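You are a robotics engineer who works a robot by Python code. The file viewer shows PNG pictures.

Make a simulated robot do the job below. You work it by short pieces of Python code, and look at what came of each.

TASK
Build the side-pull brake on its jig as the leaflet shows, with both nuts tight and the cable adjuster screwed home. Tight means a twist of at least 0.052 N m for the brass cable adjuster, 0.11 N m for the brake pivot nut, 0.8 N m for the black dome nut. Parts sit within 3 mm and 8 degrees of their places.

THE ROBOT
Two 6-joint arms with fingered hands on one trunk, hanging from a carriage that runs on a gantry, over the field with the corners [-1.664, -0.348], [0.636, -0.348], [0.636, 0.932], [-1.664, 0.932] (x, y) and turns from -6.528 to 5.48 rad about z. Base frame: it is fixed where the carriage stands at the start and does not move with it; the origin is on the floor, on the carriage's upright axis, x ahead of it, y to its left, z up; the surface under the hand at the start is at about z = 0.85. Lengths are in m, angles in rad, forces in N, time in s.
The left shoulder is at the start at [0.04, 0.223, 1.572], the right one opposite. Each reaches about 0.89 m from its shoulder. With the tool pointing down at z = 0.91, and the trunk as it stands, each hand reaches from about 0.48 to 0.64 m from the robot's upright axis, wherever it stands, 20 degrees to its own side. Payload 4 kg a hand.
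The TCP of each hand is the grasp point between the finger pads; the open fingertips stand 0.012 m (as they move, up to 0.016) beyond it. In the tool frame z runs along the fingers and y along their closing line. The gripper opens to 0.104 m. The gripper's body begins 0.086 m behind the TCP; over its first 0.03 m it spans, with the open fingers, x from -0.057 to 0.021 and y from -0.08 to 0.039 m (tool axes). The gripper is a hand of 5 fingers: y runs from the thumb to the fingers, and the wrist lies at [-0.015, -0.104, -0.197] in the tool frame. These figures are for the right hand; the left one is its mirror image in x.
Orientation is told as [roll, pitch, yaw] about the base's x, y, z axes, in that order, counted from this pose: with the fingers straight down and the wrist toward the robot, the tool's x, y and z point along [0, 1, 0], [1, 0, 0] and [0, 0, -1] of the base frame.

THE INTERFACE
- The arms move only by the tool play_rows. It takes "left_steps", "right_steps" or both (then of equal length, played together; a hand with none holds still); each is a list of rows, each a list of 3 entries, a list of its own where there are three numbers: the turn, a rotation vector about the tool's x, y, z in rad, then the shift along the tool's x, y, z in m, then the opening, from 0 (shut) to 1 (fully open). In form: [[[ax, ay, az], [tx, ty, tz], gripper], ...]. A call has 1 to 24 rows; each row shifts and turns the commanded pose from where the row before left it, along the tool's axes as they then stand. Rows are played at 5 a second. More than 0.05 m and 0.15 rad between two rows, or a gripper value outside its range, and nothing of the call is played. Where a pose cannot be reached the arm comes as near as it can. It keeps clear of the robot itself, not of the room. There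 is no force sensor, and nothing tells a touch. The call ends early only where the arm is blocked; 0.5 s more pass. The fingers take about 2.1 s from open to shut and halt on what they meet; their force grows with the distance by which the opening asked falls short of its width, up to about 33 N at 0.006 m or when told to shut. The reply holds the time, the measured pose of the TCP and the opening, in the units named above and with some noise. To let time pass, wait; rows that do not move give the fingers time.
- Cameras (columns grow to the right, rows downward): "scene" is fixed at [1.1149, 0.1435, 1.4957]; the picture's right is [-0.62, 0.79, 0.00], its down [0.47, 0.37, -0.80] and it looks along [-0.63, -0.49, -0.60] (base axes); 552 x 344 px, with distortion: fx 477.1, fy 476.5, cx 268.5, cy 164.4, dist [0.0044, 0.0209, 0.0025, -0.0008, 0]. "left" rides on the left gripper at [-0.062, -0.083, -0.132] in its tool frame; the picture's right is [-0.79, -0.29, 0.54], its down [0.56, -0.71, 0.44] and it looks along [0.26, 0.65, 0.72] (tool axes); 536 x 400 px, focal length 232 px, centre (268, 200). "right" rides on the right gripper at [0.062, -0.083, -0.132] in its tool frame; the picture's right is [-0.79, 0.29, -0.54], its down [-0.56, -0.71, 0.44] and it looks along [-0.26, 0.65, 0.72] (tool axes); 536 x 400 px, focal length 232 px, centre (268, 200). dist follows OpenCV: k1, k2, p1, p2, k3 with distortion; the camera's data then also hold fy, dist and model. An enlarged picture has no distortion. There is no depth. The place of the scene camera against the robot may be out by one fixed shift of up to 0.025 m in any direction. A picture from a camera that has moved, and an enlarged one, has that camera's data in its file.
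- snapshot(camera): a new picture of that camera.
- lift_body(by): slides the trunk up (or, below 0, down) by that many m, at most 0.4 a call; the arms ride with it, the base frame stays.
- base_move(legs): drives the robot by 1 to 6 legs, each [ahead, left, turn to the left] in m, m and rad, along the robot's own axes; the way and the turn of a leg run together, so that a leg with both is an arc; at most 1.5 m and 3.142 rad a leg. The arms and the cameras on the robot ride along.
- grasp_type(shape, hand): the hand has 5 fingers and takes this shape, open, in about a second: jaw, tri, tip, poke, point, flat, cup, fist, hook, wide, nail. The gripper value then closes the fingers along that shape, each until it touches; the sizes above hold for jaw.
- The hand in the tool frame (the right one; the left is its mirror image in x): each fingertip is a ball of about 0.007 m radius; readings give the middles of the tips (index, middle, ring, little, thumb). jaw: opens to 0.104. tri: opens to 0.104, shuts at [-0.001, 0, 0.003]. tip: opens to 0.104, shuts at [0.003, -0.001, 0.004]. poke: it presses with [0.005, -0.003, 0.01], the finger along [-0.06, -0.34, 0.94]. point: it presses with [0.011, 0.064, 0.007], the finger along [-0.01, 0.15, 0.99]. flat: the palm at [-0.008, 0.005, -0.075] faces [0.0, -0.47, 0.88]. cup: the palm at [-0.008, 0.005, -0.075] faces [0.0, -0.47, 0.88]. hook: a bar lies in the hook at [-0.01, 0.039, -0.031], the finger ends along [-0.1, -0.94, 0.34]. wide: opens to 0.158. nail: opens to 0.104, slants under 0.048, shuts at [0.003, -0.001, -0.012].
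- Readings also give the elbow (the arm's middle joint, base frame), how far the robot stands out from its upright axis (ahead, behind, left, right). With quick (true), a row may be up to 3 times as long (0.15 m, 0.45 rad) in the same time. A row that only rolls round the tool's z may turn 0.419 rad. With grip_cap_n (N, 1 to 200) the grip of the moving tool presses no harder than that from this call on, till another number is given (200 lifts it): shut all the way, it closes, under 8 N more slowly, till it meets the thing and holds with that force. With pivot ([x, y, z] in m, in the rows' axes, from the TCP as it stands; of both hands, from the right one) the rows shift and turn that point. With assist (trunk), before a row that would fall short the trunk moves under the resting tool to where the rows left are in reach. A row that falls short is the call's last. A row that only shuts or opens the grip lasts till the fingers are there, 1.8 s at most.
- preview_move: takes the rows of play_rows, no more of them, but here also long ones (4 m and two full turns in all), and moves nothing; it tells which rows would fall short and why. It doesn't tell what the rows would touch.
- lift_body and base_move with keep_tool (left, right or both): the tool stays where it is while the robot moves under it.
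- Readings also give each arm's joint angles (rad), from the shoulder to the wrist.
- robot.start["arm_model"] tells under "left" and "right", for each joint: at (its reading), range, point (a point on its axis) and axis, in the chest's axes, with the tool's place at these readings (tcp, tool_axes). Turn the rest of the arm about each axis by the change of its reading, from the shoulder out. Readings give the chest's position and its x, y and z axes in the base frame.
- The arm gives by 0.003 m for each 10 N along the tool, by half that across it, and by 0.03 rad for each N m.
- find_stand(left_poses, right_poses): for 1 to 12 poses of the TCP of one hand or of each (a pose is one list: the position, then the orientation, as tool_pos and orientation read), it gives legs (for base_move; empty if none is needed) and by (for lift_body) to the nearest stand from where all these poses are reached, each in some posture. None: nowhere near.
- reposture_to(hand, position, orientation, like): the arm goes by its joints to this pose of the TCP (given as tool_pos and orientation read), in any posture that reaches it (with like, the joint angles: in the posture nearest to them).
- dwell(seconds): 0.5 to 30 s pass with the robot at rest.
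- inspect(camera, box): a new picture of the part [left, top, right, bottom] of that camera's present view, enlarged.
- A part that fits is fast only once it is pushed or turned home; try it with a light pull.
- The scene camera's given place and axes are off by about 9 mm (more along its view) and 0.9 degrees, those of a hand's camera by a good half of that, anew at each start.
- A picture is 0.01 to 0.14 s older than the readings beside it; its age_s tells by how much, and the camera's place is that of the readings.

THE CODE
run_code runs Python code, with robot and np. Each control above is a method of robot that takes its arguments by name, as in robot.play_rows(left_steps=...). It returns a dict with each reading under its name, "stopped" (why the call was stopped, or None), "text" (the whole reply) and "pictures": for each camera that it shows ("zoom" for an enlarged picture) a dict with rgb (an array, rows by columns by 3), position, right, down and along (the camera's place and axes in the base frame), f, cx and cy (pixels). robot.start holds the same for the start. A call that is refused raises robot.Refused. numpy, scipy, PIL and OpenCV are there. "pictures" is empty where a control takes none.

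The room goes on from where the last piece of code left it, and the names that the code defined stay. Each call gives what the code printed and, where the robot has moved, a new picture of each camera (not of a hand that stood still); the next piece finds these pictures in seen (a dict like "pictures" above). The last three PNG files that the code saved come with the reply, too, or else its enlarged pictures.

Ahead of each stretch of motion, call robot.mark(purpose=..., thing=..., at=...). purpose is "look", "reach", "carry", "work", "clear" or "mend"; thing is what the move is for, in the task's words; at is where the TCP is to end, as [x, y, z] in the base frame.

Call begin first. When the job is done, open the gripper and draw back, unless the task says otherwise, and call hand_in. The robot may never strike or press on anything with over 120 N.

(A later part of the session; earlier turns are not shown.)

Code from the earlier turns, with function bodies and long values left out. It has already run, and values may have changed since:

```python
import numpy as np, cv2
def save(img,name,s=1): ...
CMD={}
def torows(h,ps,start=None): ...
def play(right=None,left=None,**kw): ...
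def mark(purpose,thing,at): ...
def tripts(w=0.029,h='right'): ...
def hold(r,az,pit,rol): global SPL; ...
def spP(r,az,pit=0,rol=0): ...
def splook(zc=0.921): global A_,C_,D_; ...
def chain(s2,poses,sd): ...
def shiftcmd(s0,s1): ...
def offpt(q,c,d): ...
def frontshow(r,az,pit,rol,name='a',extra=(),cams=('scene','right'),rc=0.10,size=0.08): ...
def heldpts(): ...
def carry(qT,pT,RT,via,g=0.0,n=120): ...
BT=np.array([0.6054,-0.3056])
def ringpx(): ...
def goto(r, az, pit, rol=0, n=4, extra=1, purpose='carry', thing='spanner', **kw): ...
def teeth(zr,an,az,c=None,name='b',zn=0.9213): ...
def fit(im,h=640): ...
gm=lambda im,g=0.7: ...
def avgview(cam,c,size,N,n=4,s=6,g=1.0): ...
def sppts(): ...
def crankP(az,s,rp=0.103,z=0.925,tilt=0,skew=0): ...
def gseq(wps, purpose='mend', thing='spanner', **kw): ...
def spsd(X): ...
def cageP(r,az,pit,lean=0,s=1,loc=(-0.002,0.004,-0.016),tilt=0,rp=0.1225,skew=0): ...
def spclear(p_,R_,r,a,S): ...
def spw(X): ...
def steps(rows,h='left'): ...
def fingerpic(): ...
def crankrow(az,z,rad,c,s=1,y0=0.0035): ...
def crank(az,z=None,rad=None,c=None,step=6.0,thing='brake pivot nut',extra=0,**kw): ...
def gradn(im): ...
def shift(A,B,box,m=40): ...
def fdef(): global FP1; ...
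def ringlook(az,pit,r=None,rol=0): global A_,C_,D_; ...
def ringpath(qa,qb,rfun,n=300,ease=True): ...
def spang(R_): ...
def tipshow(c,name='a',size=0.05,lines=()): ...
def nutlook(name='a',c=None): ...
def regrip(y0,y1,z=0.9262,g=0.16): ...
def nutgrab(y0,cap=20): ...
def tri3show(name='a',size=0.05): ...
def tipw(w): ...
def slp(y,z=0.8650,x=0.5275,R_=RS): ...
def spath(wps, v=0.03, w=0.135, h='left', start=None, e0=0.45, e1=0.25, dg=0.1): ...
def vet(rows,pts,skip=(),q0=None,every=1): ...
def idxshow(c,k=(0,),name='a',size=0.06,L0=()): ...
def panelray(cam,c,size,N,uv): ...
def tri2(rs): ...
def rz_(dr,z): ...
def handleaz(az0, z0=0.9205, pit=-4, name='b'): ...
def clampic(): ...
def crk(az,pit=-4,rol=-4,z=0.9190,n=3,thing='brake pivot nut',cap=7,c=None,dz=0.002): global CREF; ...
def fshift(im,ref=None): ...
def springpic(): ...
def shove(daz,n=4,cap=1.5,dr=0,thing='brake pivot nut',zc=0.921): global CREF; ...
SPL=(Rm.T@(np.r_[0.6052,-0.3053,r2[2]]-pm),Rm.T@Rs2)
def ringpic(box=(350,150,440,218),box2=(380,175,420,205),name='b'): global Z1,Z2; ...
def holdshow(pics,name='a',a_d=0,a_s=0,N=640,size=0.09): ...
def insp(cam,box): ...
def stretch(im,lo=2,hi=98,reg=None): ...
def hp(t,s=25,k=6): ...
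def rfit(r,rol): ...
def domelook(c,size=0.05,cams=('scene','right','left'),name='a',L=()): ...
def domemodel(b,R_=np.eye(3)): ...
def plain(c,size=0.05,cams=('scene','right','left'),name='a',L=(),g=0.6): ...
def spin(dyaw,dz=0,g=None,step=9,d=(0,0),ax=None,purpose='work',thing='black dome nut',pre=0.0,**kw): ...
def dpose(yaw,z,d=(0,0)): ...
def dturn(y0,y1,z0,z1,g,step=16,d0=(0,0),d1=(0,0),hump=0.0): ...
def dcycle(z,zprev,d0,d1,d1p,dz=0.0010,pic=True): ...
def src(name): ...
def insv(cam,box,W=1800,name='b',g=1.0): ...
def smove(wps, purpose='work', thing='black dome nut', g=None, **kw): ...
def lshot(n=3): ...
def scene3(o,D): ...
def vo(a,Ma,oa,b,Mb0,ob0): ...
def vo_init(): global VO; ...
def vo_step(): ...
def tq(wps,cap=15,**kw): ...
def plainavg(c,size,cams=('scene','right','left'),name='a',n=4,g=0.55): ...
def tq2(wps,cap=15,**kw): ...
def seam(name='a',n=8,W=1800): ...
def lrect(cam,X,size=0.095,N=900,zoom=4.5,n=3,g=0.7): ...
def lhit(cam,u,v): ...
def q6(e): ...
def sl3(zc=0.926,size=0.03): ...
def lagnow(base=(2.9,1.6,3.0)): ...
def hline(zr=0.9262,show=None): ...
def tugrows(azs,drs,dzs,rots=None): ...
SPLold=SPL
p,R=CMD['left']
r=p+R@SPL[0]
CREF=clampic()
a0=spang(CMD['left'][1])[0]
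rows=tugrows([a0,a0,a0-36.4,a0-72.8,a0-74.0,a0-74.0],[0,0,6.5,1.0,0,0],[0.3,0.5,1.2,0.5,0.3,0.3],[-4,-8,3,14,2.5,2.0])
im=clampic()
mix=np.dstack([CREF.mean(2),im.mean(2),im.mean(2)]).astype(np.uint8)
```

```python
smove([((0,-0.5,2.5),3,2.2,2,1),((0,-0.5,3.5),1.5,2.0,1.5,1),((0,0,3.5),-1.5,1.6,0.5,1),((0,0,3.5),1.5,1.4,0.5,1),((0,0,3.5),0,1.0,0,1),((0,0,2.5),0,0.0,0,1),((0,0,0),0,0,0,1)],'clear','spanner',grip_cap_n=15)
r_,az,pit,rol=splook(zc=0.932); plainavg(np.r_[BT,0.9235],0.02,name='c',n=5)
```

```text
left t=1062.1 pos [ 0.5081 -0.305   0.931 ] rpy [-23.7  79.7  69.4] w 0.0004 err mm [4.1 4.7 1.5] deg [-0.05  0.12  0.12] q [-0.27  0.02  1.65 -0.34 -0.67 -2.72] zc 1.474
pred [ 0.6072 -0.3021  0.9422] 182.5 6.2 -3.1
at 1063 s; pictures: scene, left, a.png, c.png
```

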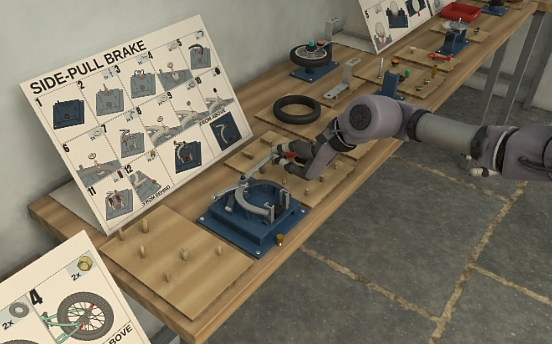

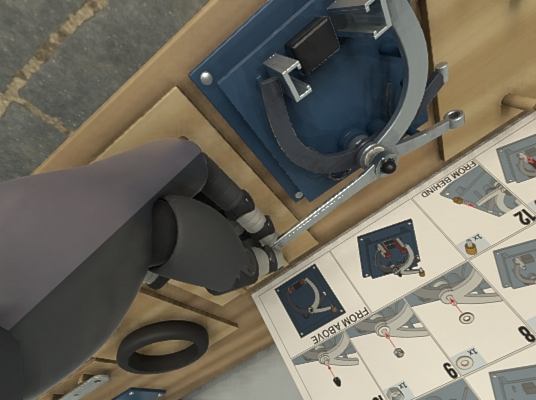

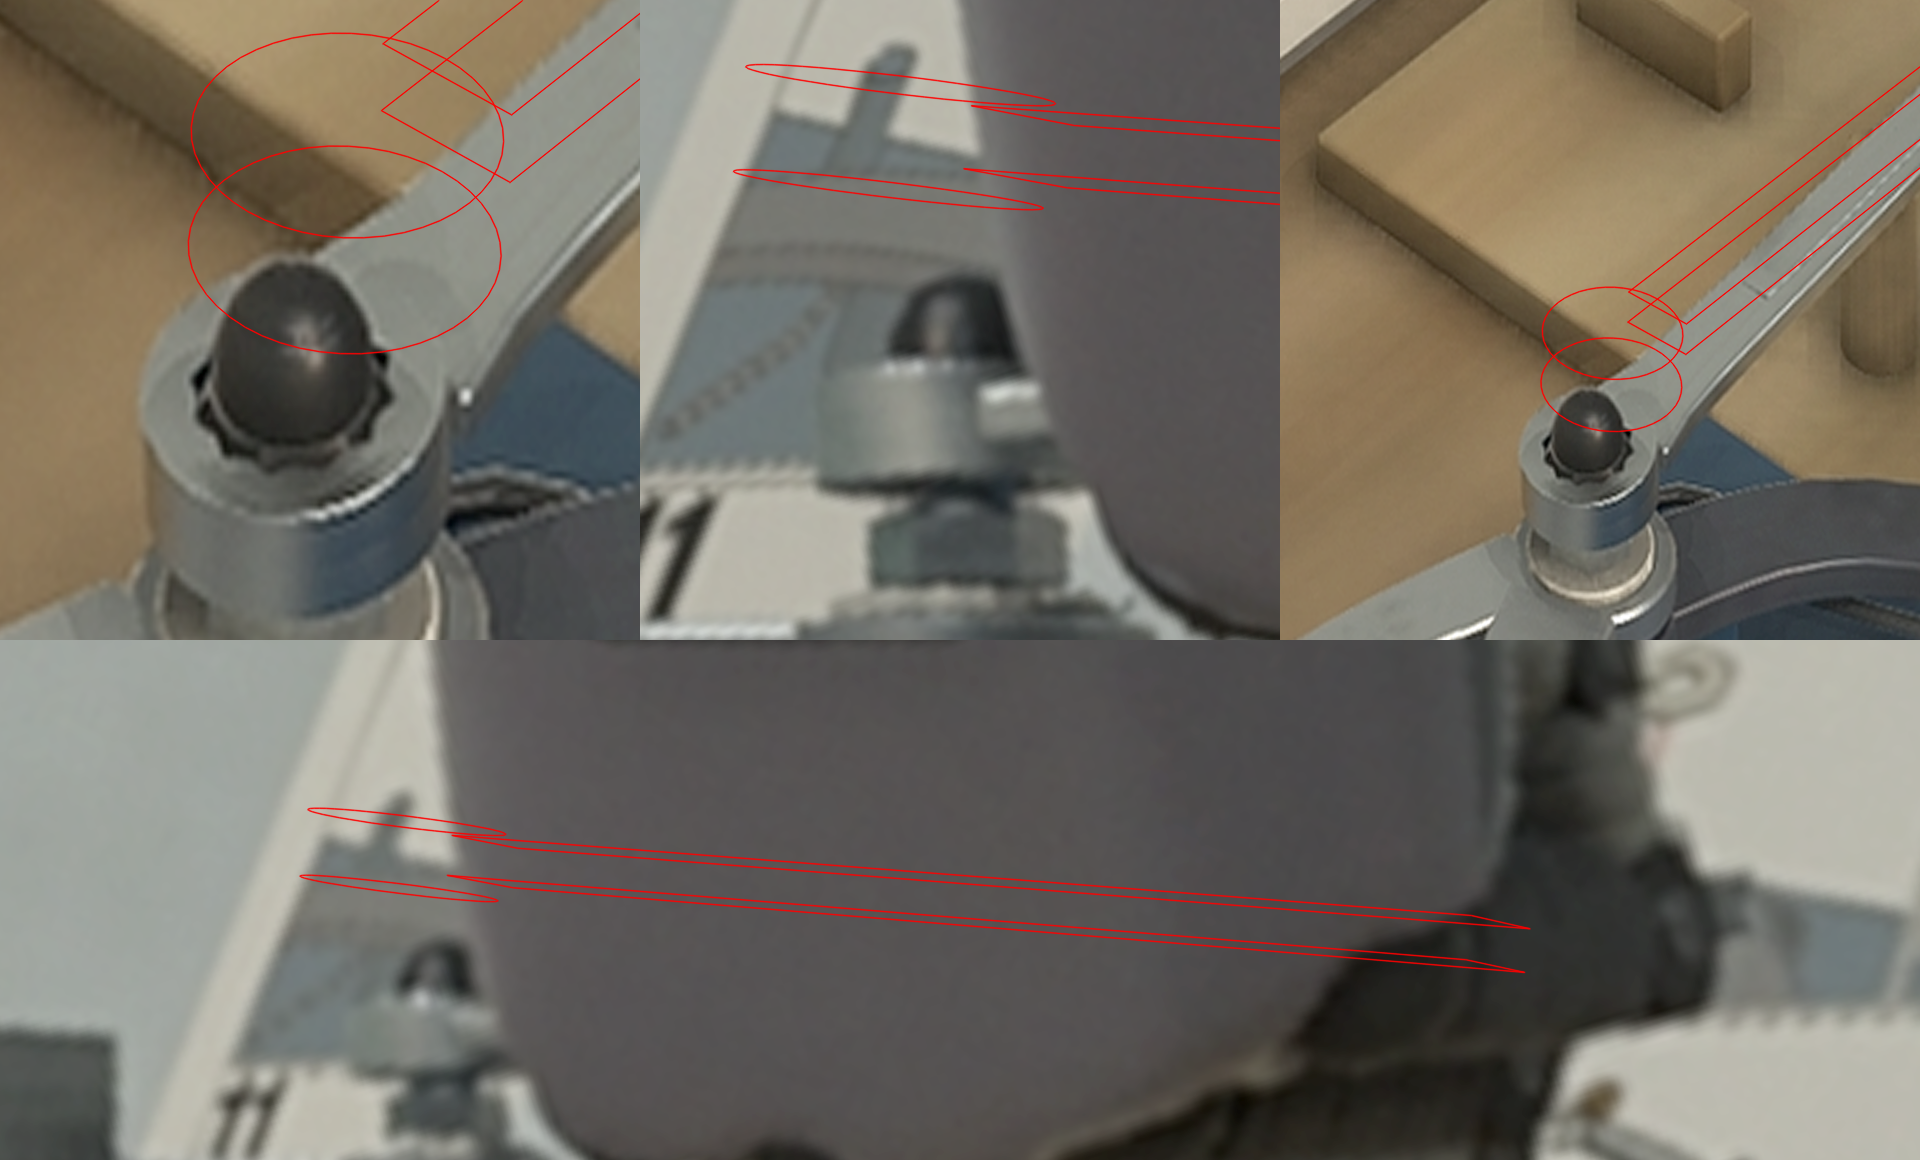

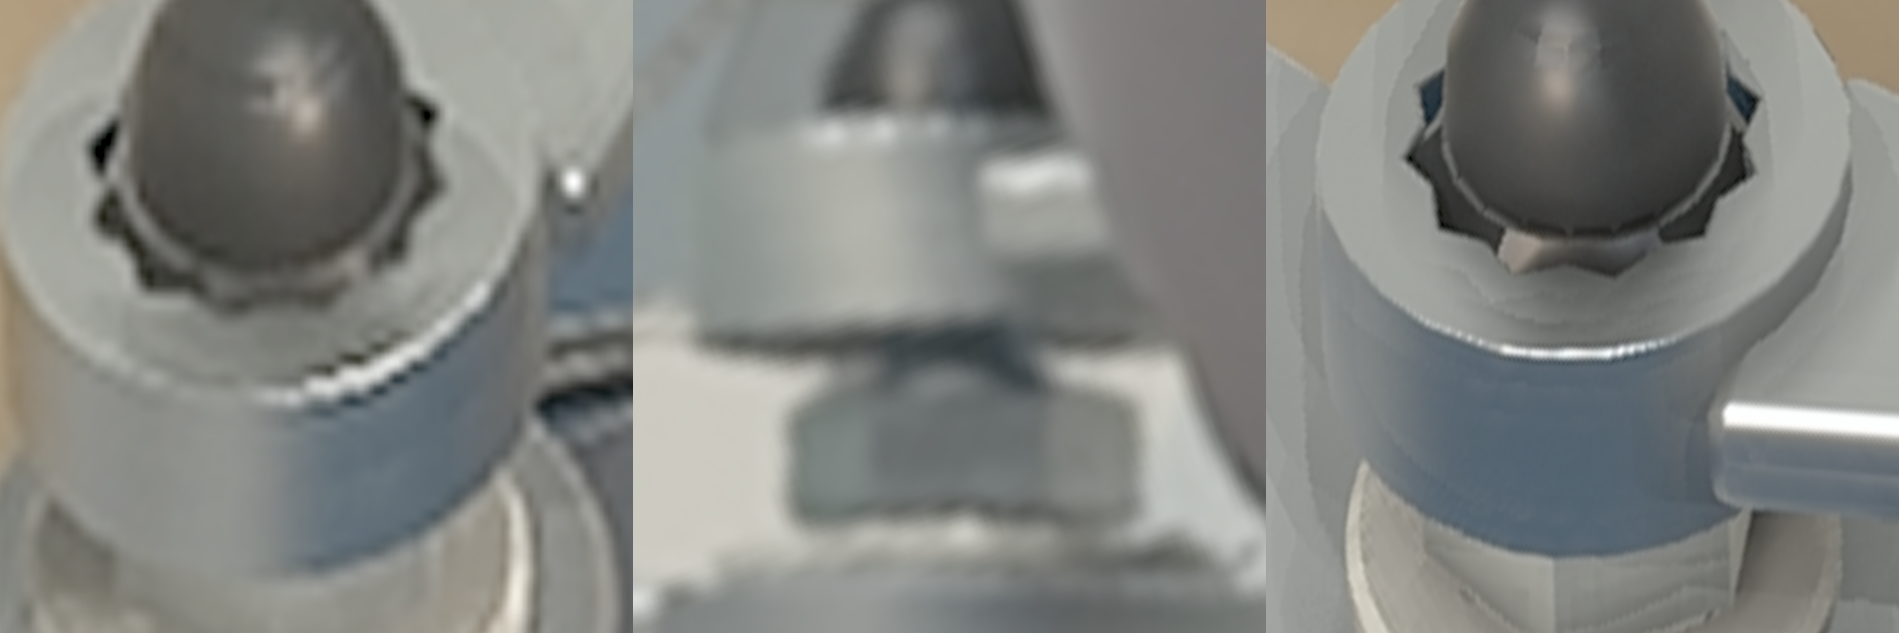

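```python
smove([((-0.5,-0.5,0),-1.5,2.0,0,1),((0,0,0.5),1.5,1.6,0,1),((0,0,1.5),1.5,0.8,0,1),((0,0,1.0),-1.5,0.3,0,1),((0,0,0),0,0,0,1)],'mend','spanner',grip_cap_n=15)
r_,az,pit,rol=splook(zc=0.932); plainavg(np.r_[BT,0.9235],0.02,name='c',n=5)
```

```text
left t=1064.3 pos [ 0.5063 -0.306   0.9277] rpy [-44.2  77.2  49.2] w 0.0004 err mm [1.5 4.1 3.3] deg [-0.22  0.06 -0.02] q [-0.26  0.    1.6  -0.47 -0.66 -2.68] zc 1.474
pred [ 0.6041 -0.3032  0.9469] 182.4 10.9 -3.0
at 1064 s; pictures: scene, left, a.png, c.png
```

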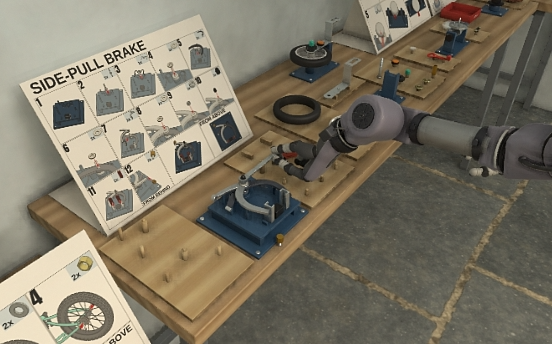

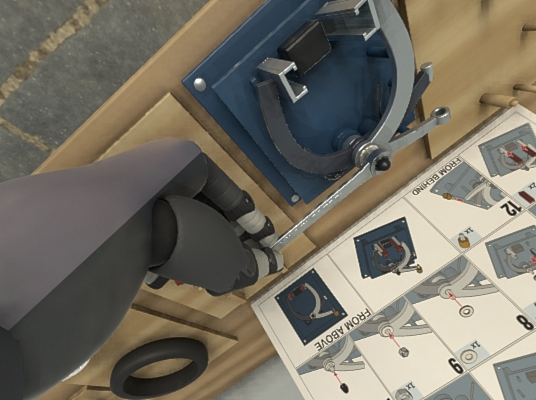

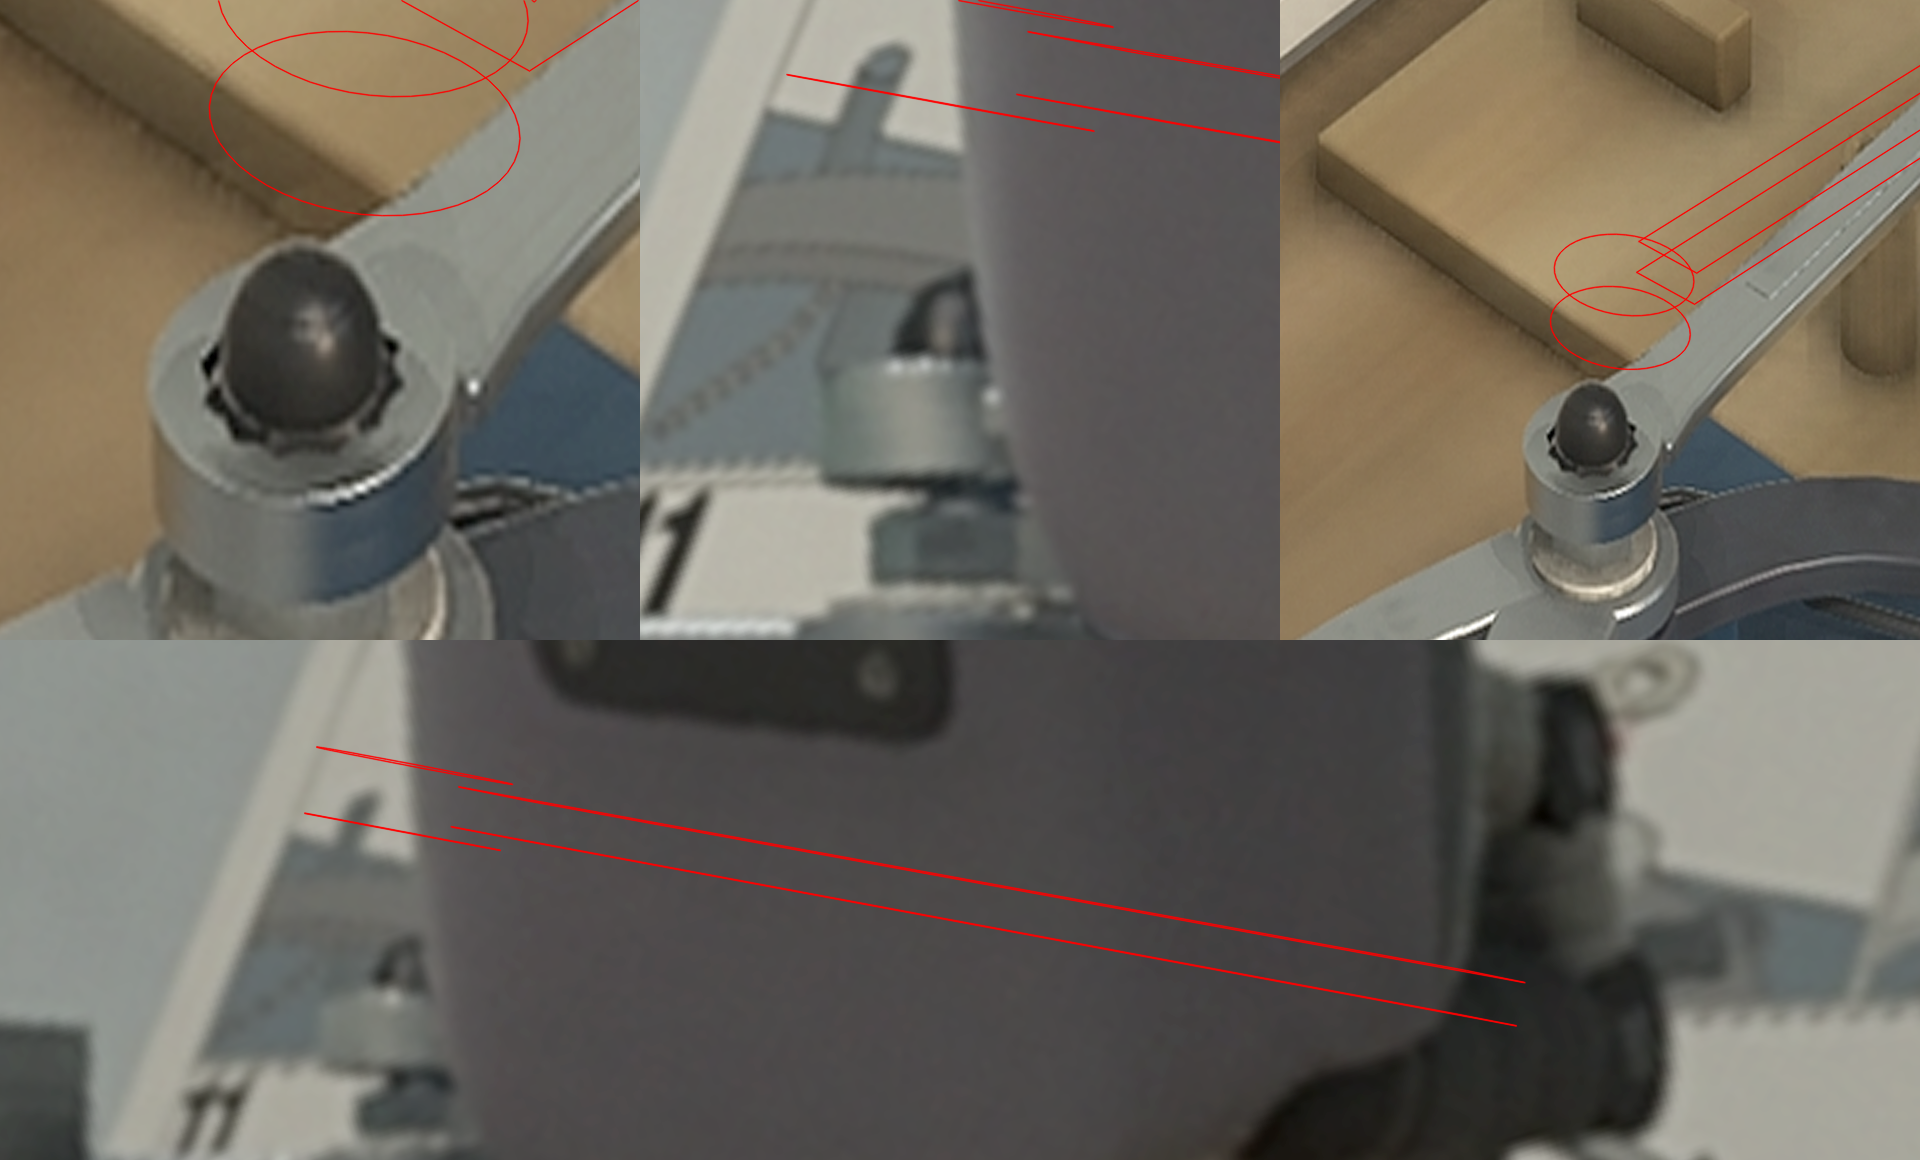

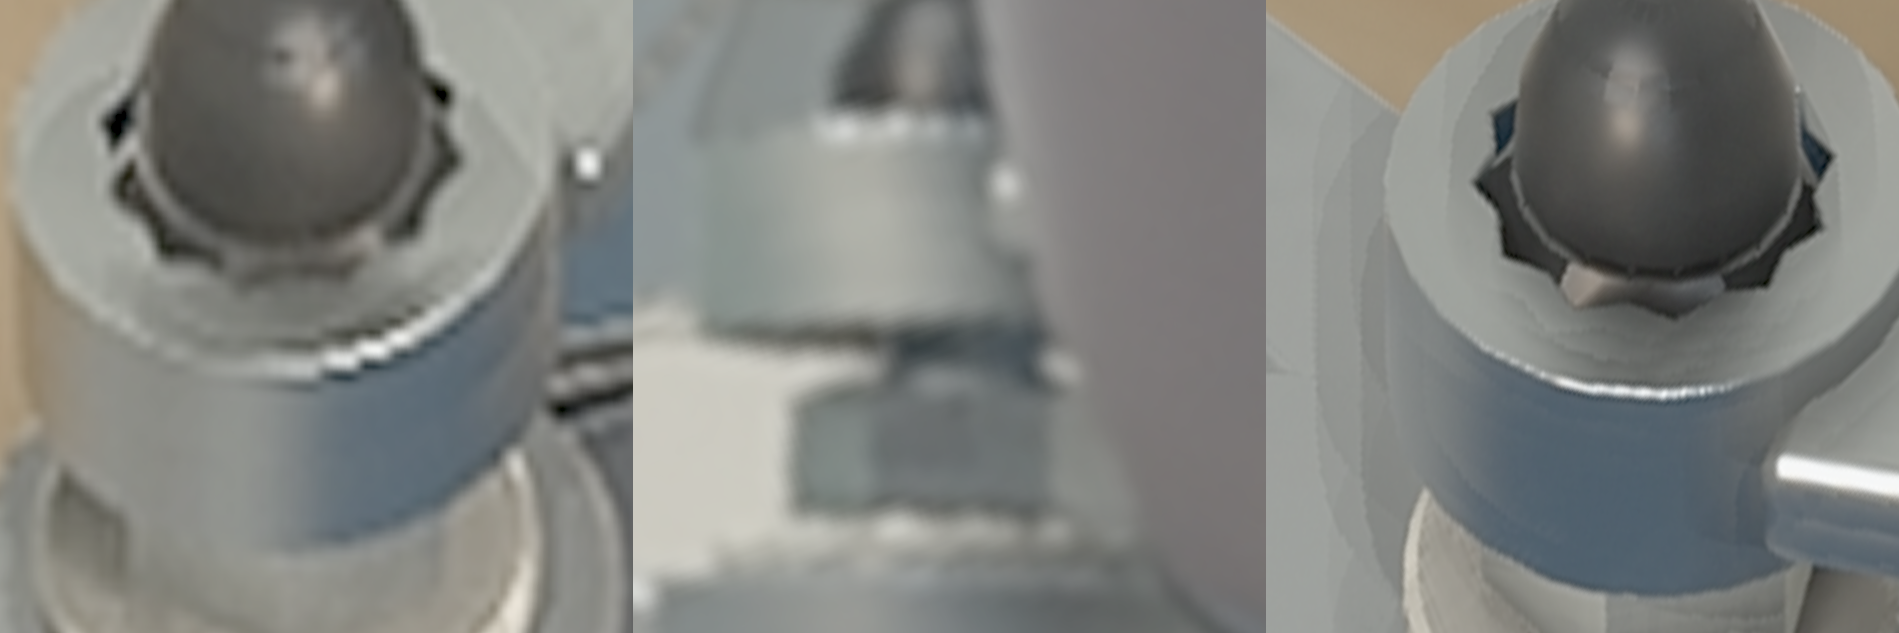

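```python
im=hline(0.9275); print(spang(CMD['left'][1]),CMD['left'][0]+CMD['left'][1]@SPL[0]); im2=clampic(); save(np.hstack([fit(im,600),im2,np.dstack([CREF.mean(2),im2.mean(2),im2.mean(2)]).astype(np.uint8)])[:,:1900],'a')
plainavg(np.r_[0.505,-0.306,0.927],0.06,name='b',n=1)
```

```text
handle: at ring 0.41, at clamp 0.21 mm (+ = lags), n 64, res 0.03, width 9.7
[182.4  11.   -3.2] [ 0.6025 -0.3073  0.9438]
at 1064 s; pictures: a.png, b.png
```

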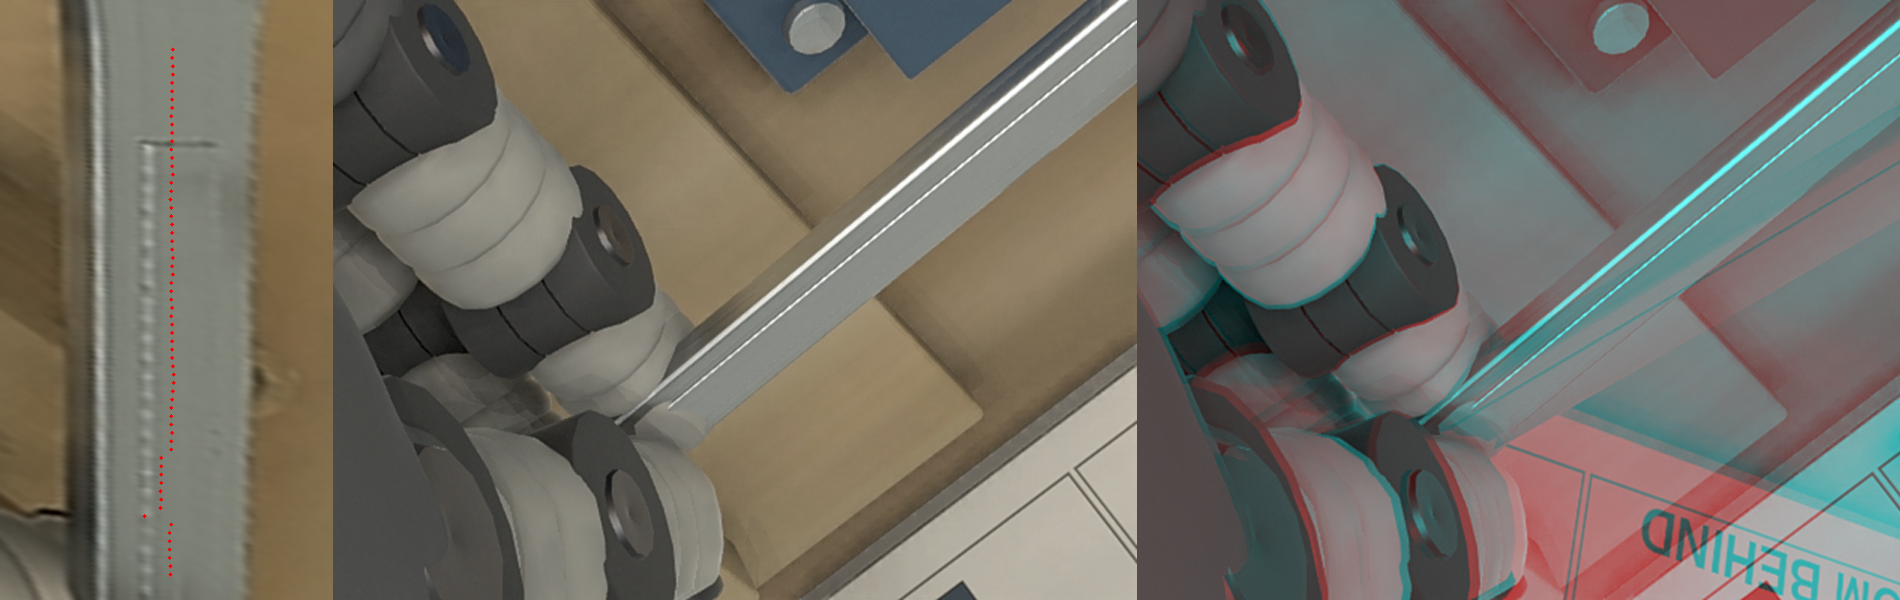

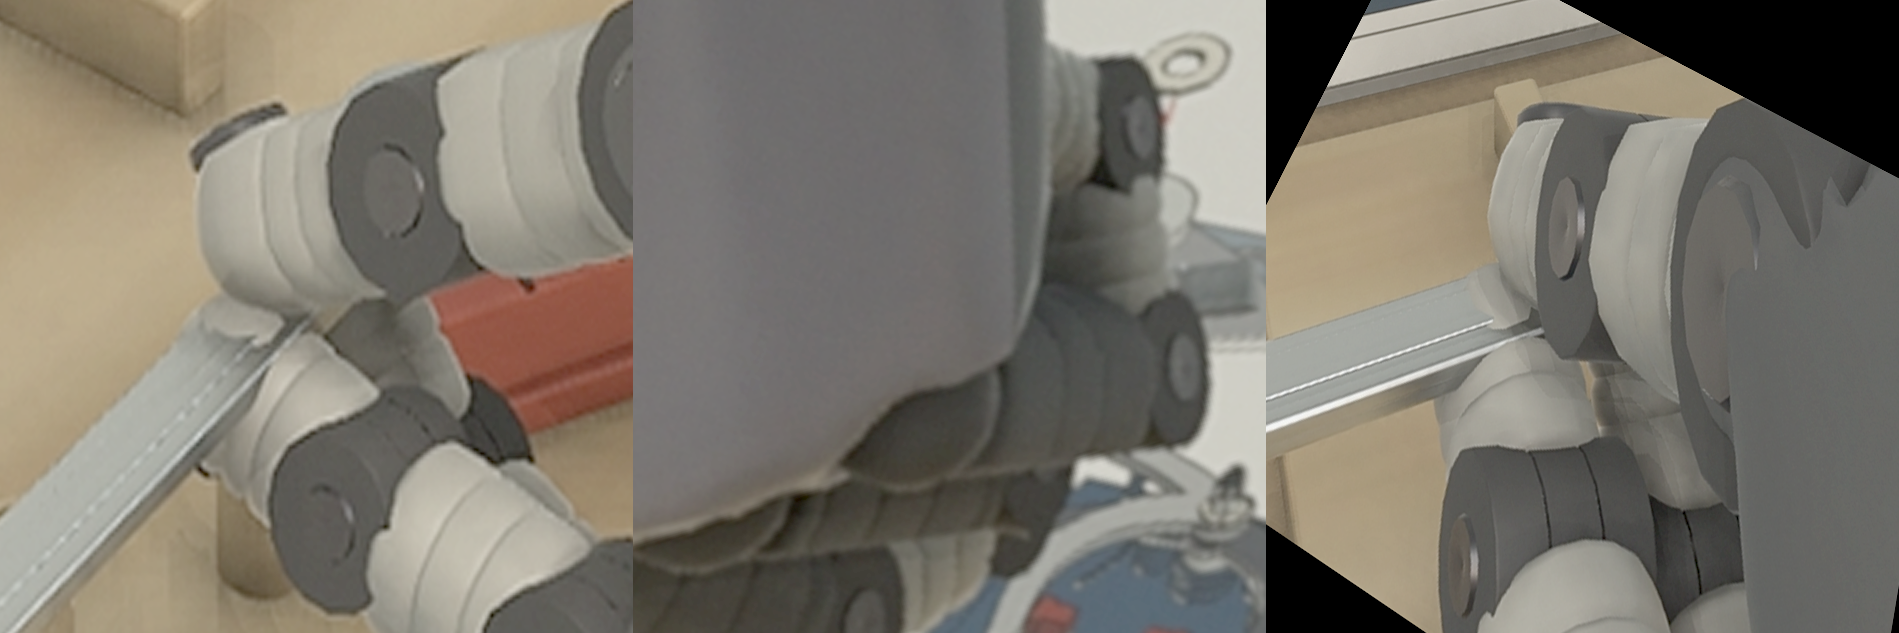

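```python
smove([((-1.0,0.3,0),-2.0,0,0,1),((-0.8,0.3,0),-2.0,0,0.7,1),((0.4,0,0),1.0,0,0.7,1),((0,0,0),0,0,0,1)],'mend','spanner',grip_cap_n=15)
r_,az,pit,rol=splook(zc=0.932); plainavg(np.r_[BT,0.9235],0.02,name='c',n=5)
```

```text
left t=1065.4 pos [ 0.5066 -0.3004  0.9271] rpy [-47.9  78.1  42.5] w 0.0004 err mm [3.2 3.9 2.8] deg [-0.03  0.13  0.19] q [-0.3   0.02  1.61 -0.43 -0.6  -2.73] zc 1.474
pred [ 0.6044 -0.3025  0.9463] 179.6 10.9 -1.8
at 1065 s; pictures: scene, left, a.png, c.png
```

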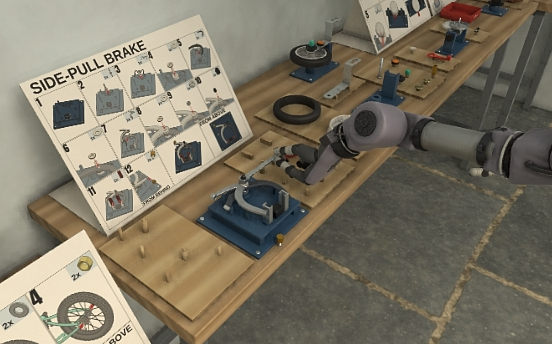

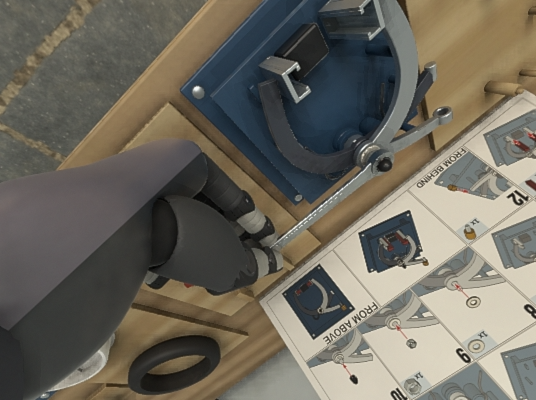

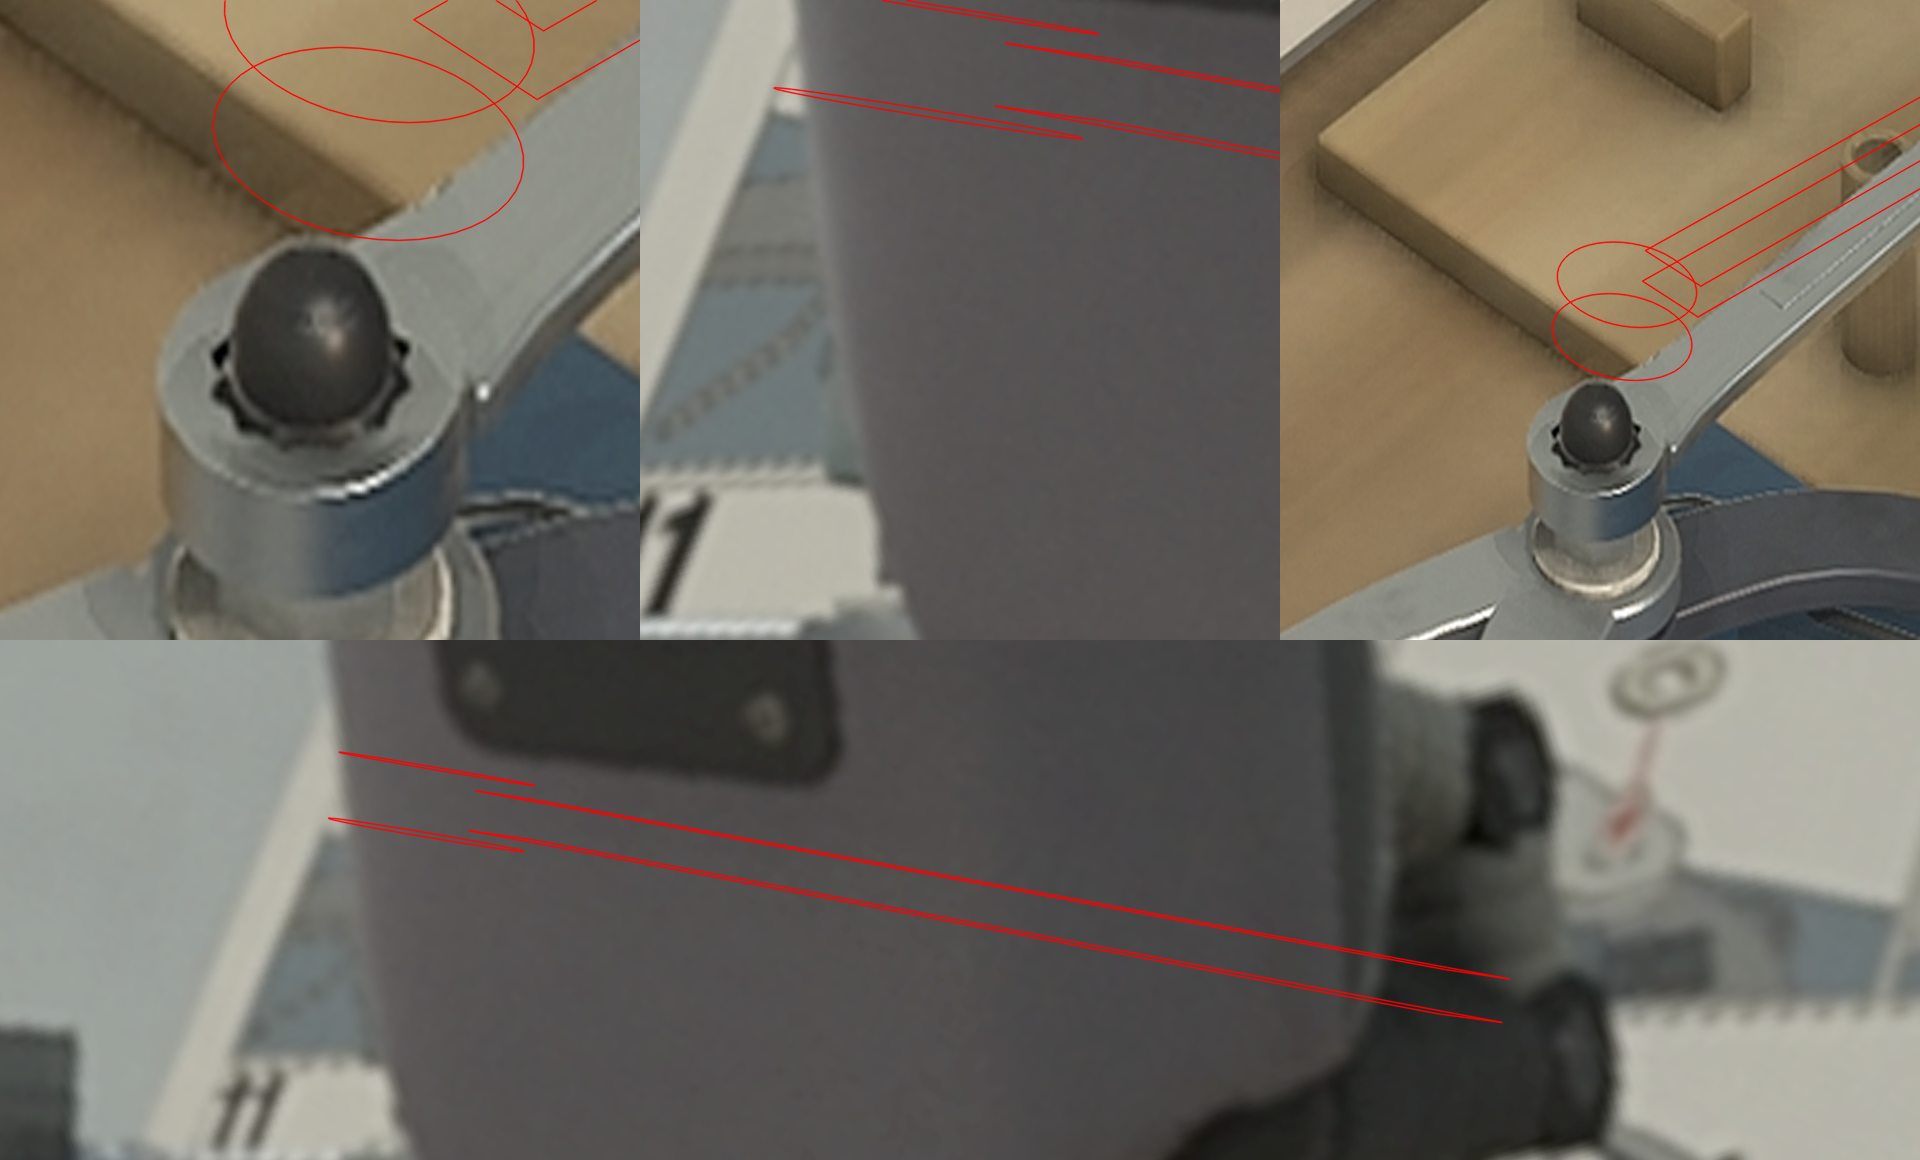

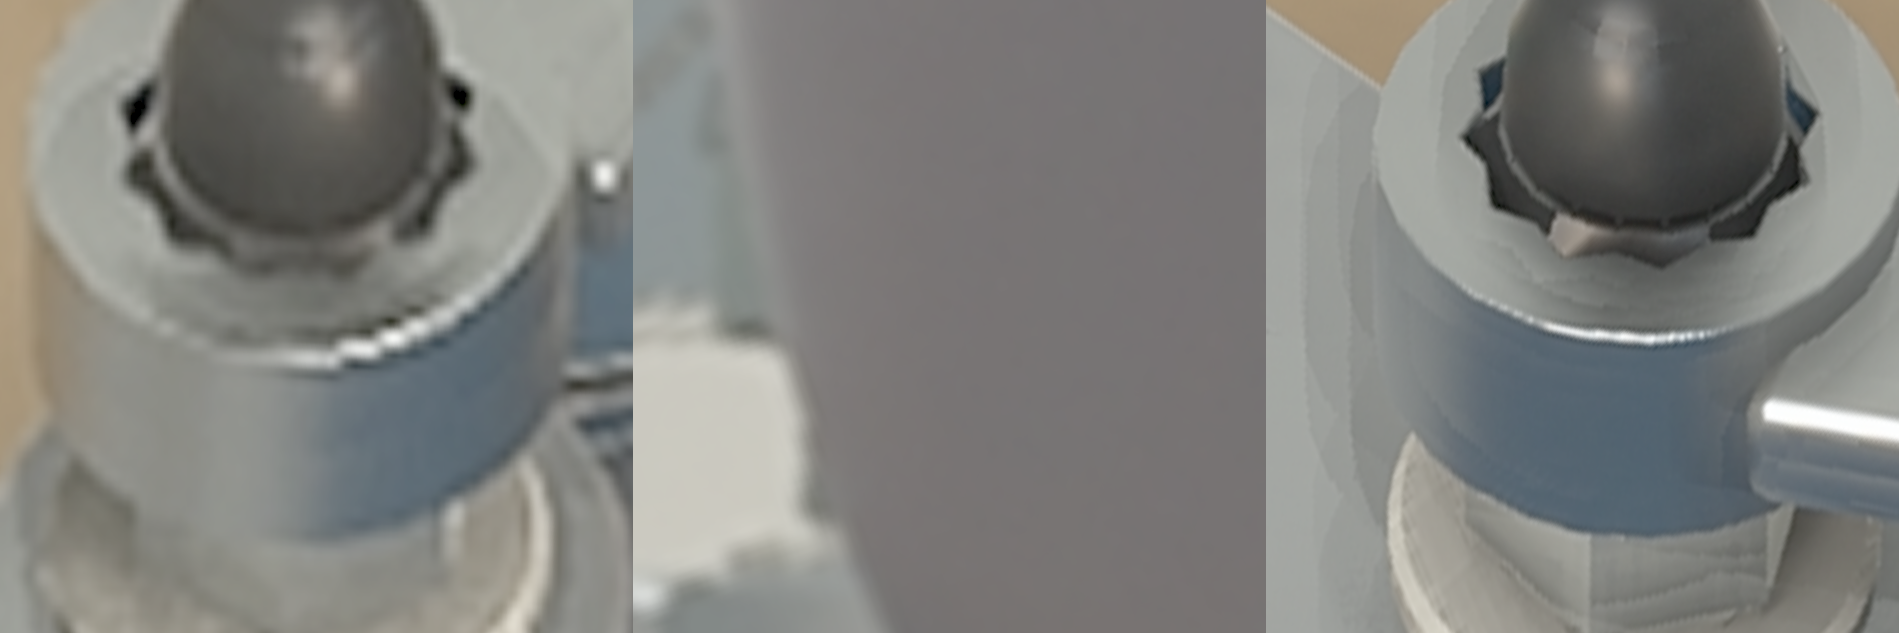

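```python
print([j['range'] for j in robot.start['arm_model']['left']['joints']] if 'joints' in robot.start['arm_model']['left'] else robot.start['arm_model']['left'])
a0=spang(CMD['left'][1])[0]; print(a0)
for rr in (0,5):
    rows=tugrows(np.linspace(a0,163,6)[1:],[0]*5,[0]*5,np.linspace(0,rr,6)[1:]); vet(rows,lambda g:tripts(0.003,'left'),skip=('spanner','dome','nut'))
    print(robot.preview_move(left_steps=torows('left',rows))['text'][:300])
```

```text
{'at': [0.5613, -0.27663, 0.0, 0.69429, 2.681, 0.65886, -2.79165], 'range': [[-1.15192, 2.96706], [-0.40143, 2.56563], [0.0, 0.0], [0.03491, 2.51327], [-2.86234, 2.86234], [-2.00713, 2.00713], [-3.00197, 3.00197]], 'point': [[0.04, 0.1524, 0.0], [0.04, 0.223, 0.0], [0.0929, 0.1948, -0.0841], [0.2418, 0.129, -0.2641], [0.3245, 0.103, -0.3205], [0.5038, 0.0001, -0.3933], [0.5369, 0.0001, -0.4372]], 'axis': [[0.0, -1.0, 0.0], [0.8466, 0.0, 0.5322], [0.0, 0.0, 0.0], [-0.1454, -0.962, 0.2312], [-0.9352, 0.2099, 0.2853], [0.2738, 0.9394, 0.2063], [-0.6019, 0.0001, 0.7986]], 'slides': [False, False, False, False, False, False, False], 'tcp': [0.6082, -0.0149, -0.5905], 'tool_axes': [[0.0, 1.0, -0.0001], [1.0, 0.0, 0.0], [0.0, -0.0001, -1.0]]}
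179.4
5 rows, step [0.006 0.057] min margin -1 q end [-0.41  0.15  1.73  0.02 -0.53 -3.  ]
  clear [(16.8, 'peg1'), (16.5, 'peg1'), (16.3, 'peg1'), (17.0, 'peg1'), (14.8, 'plate')]
left hand would fall short: row 4, 5 (row 4: joint 6 at its end (1 is at the shoulder); short by 0.004 m and 0.052 rad; another posture of the arm reaches the last pose; with assist the robot looks for a place from which the rows are in reach)
left fingertips at the last pose, as now bent (base fram
5 rows, step [0.006 0.04 ] min margin -1 q end [-0.4   0.1   1.71 -0.13 -0.54 -3.  ]
  clear [(16.8, 'peg1'), (16.3, 'peg1'), (15.9, 'peg1'), (16.2, 'peg1'), (16.0, 'peg1')]
every row is in reach
left fingertips at the last pose, as now bent (base frame): [[0.516, -0.28, 0.924], [0.501, -0.276, 0.922], [0.495, -0.205, 0.937], [0.48, -0.198, 0.938], [0.509, -0.278, 0.935]]
at 1065 s; pictures: scene
```

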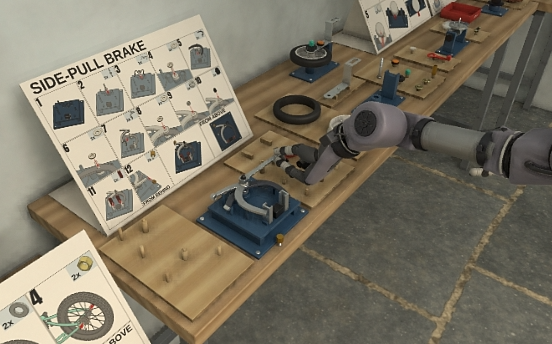

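```python
rows=tugrows([176,172,168,165.5,164,165,165],[0,0,0,0,0,0,0],[0,0,0.3,0.6,1.0,1.5,1.5],[0.5,1.5,3,4.2,5,4.5,4.5])
mark('work','black dome nut',rows[-1][0]); play(left=rows,grip_cap_n=15)
r_,az,pit,rol=splook(zc=0.932); plainavg(np.r_[BT,0.9235],0.02,name='c',n=5)
```

```text
left t=1066.8 pos [ 0.5101 -0.2765  0.9283] rpy [-48.3  78.2  31.8] w 0.0004 err mm [3.1 3.6 2.5] deg [-0.12  0.16 -0.24] q [-0.4   0.1   1.72 -0.16 -0.55 -3.01] zc 1.474
pred [ 0.606  -0.296   0.9475] 169.3 10.9 -1.6
at 1067 s; pictures: scene, left, a.png, c.png
```

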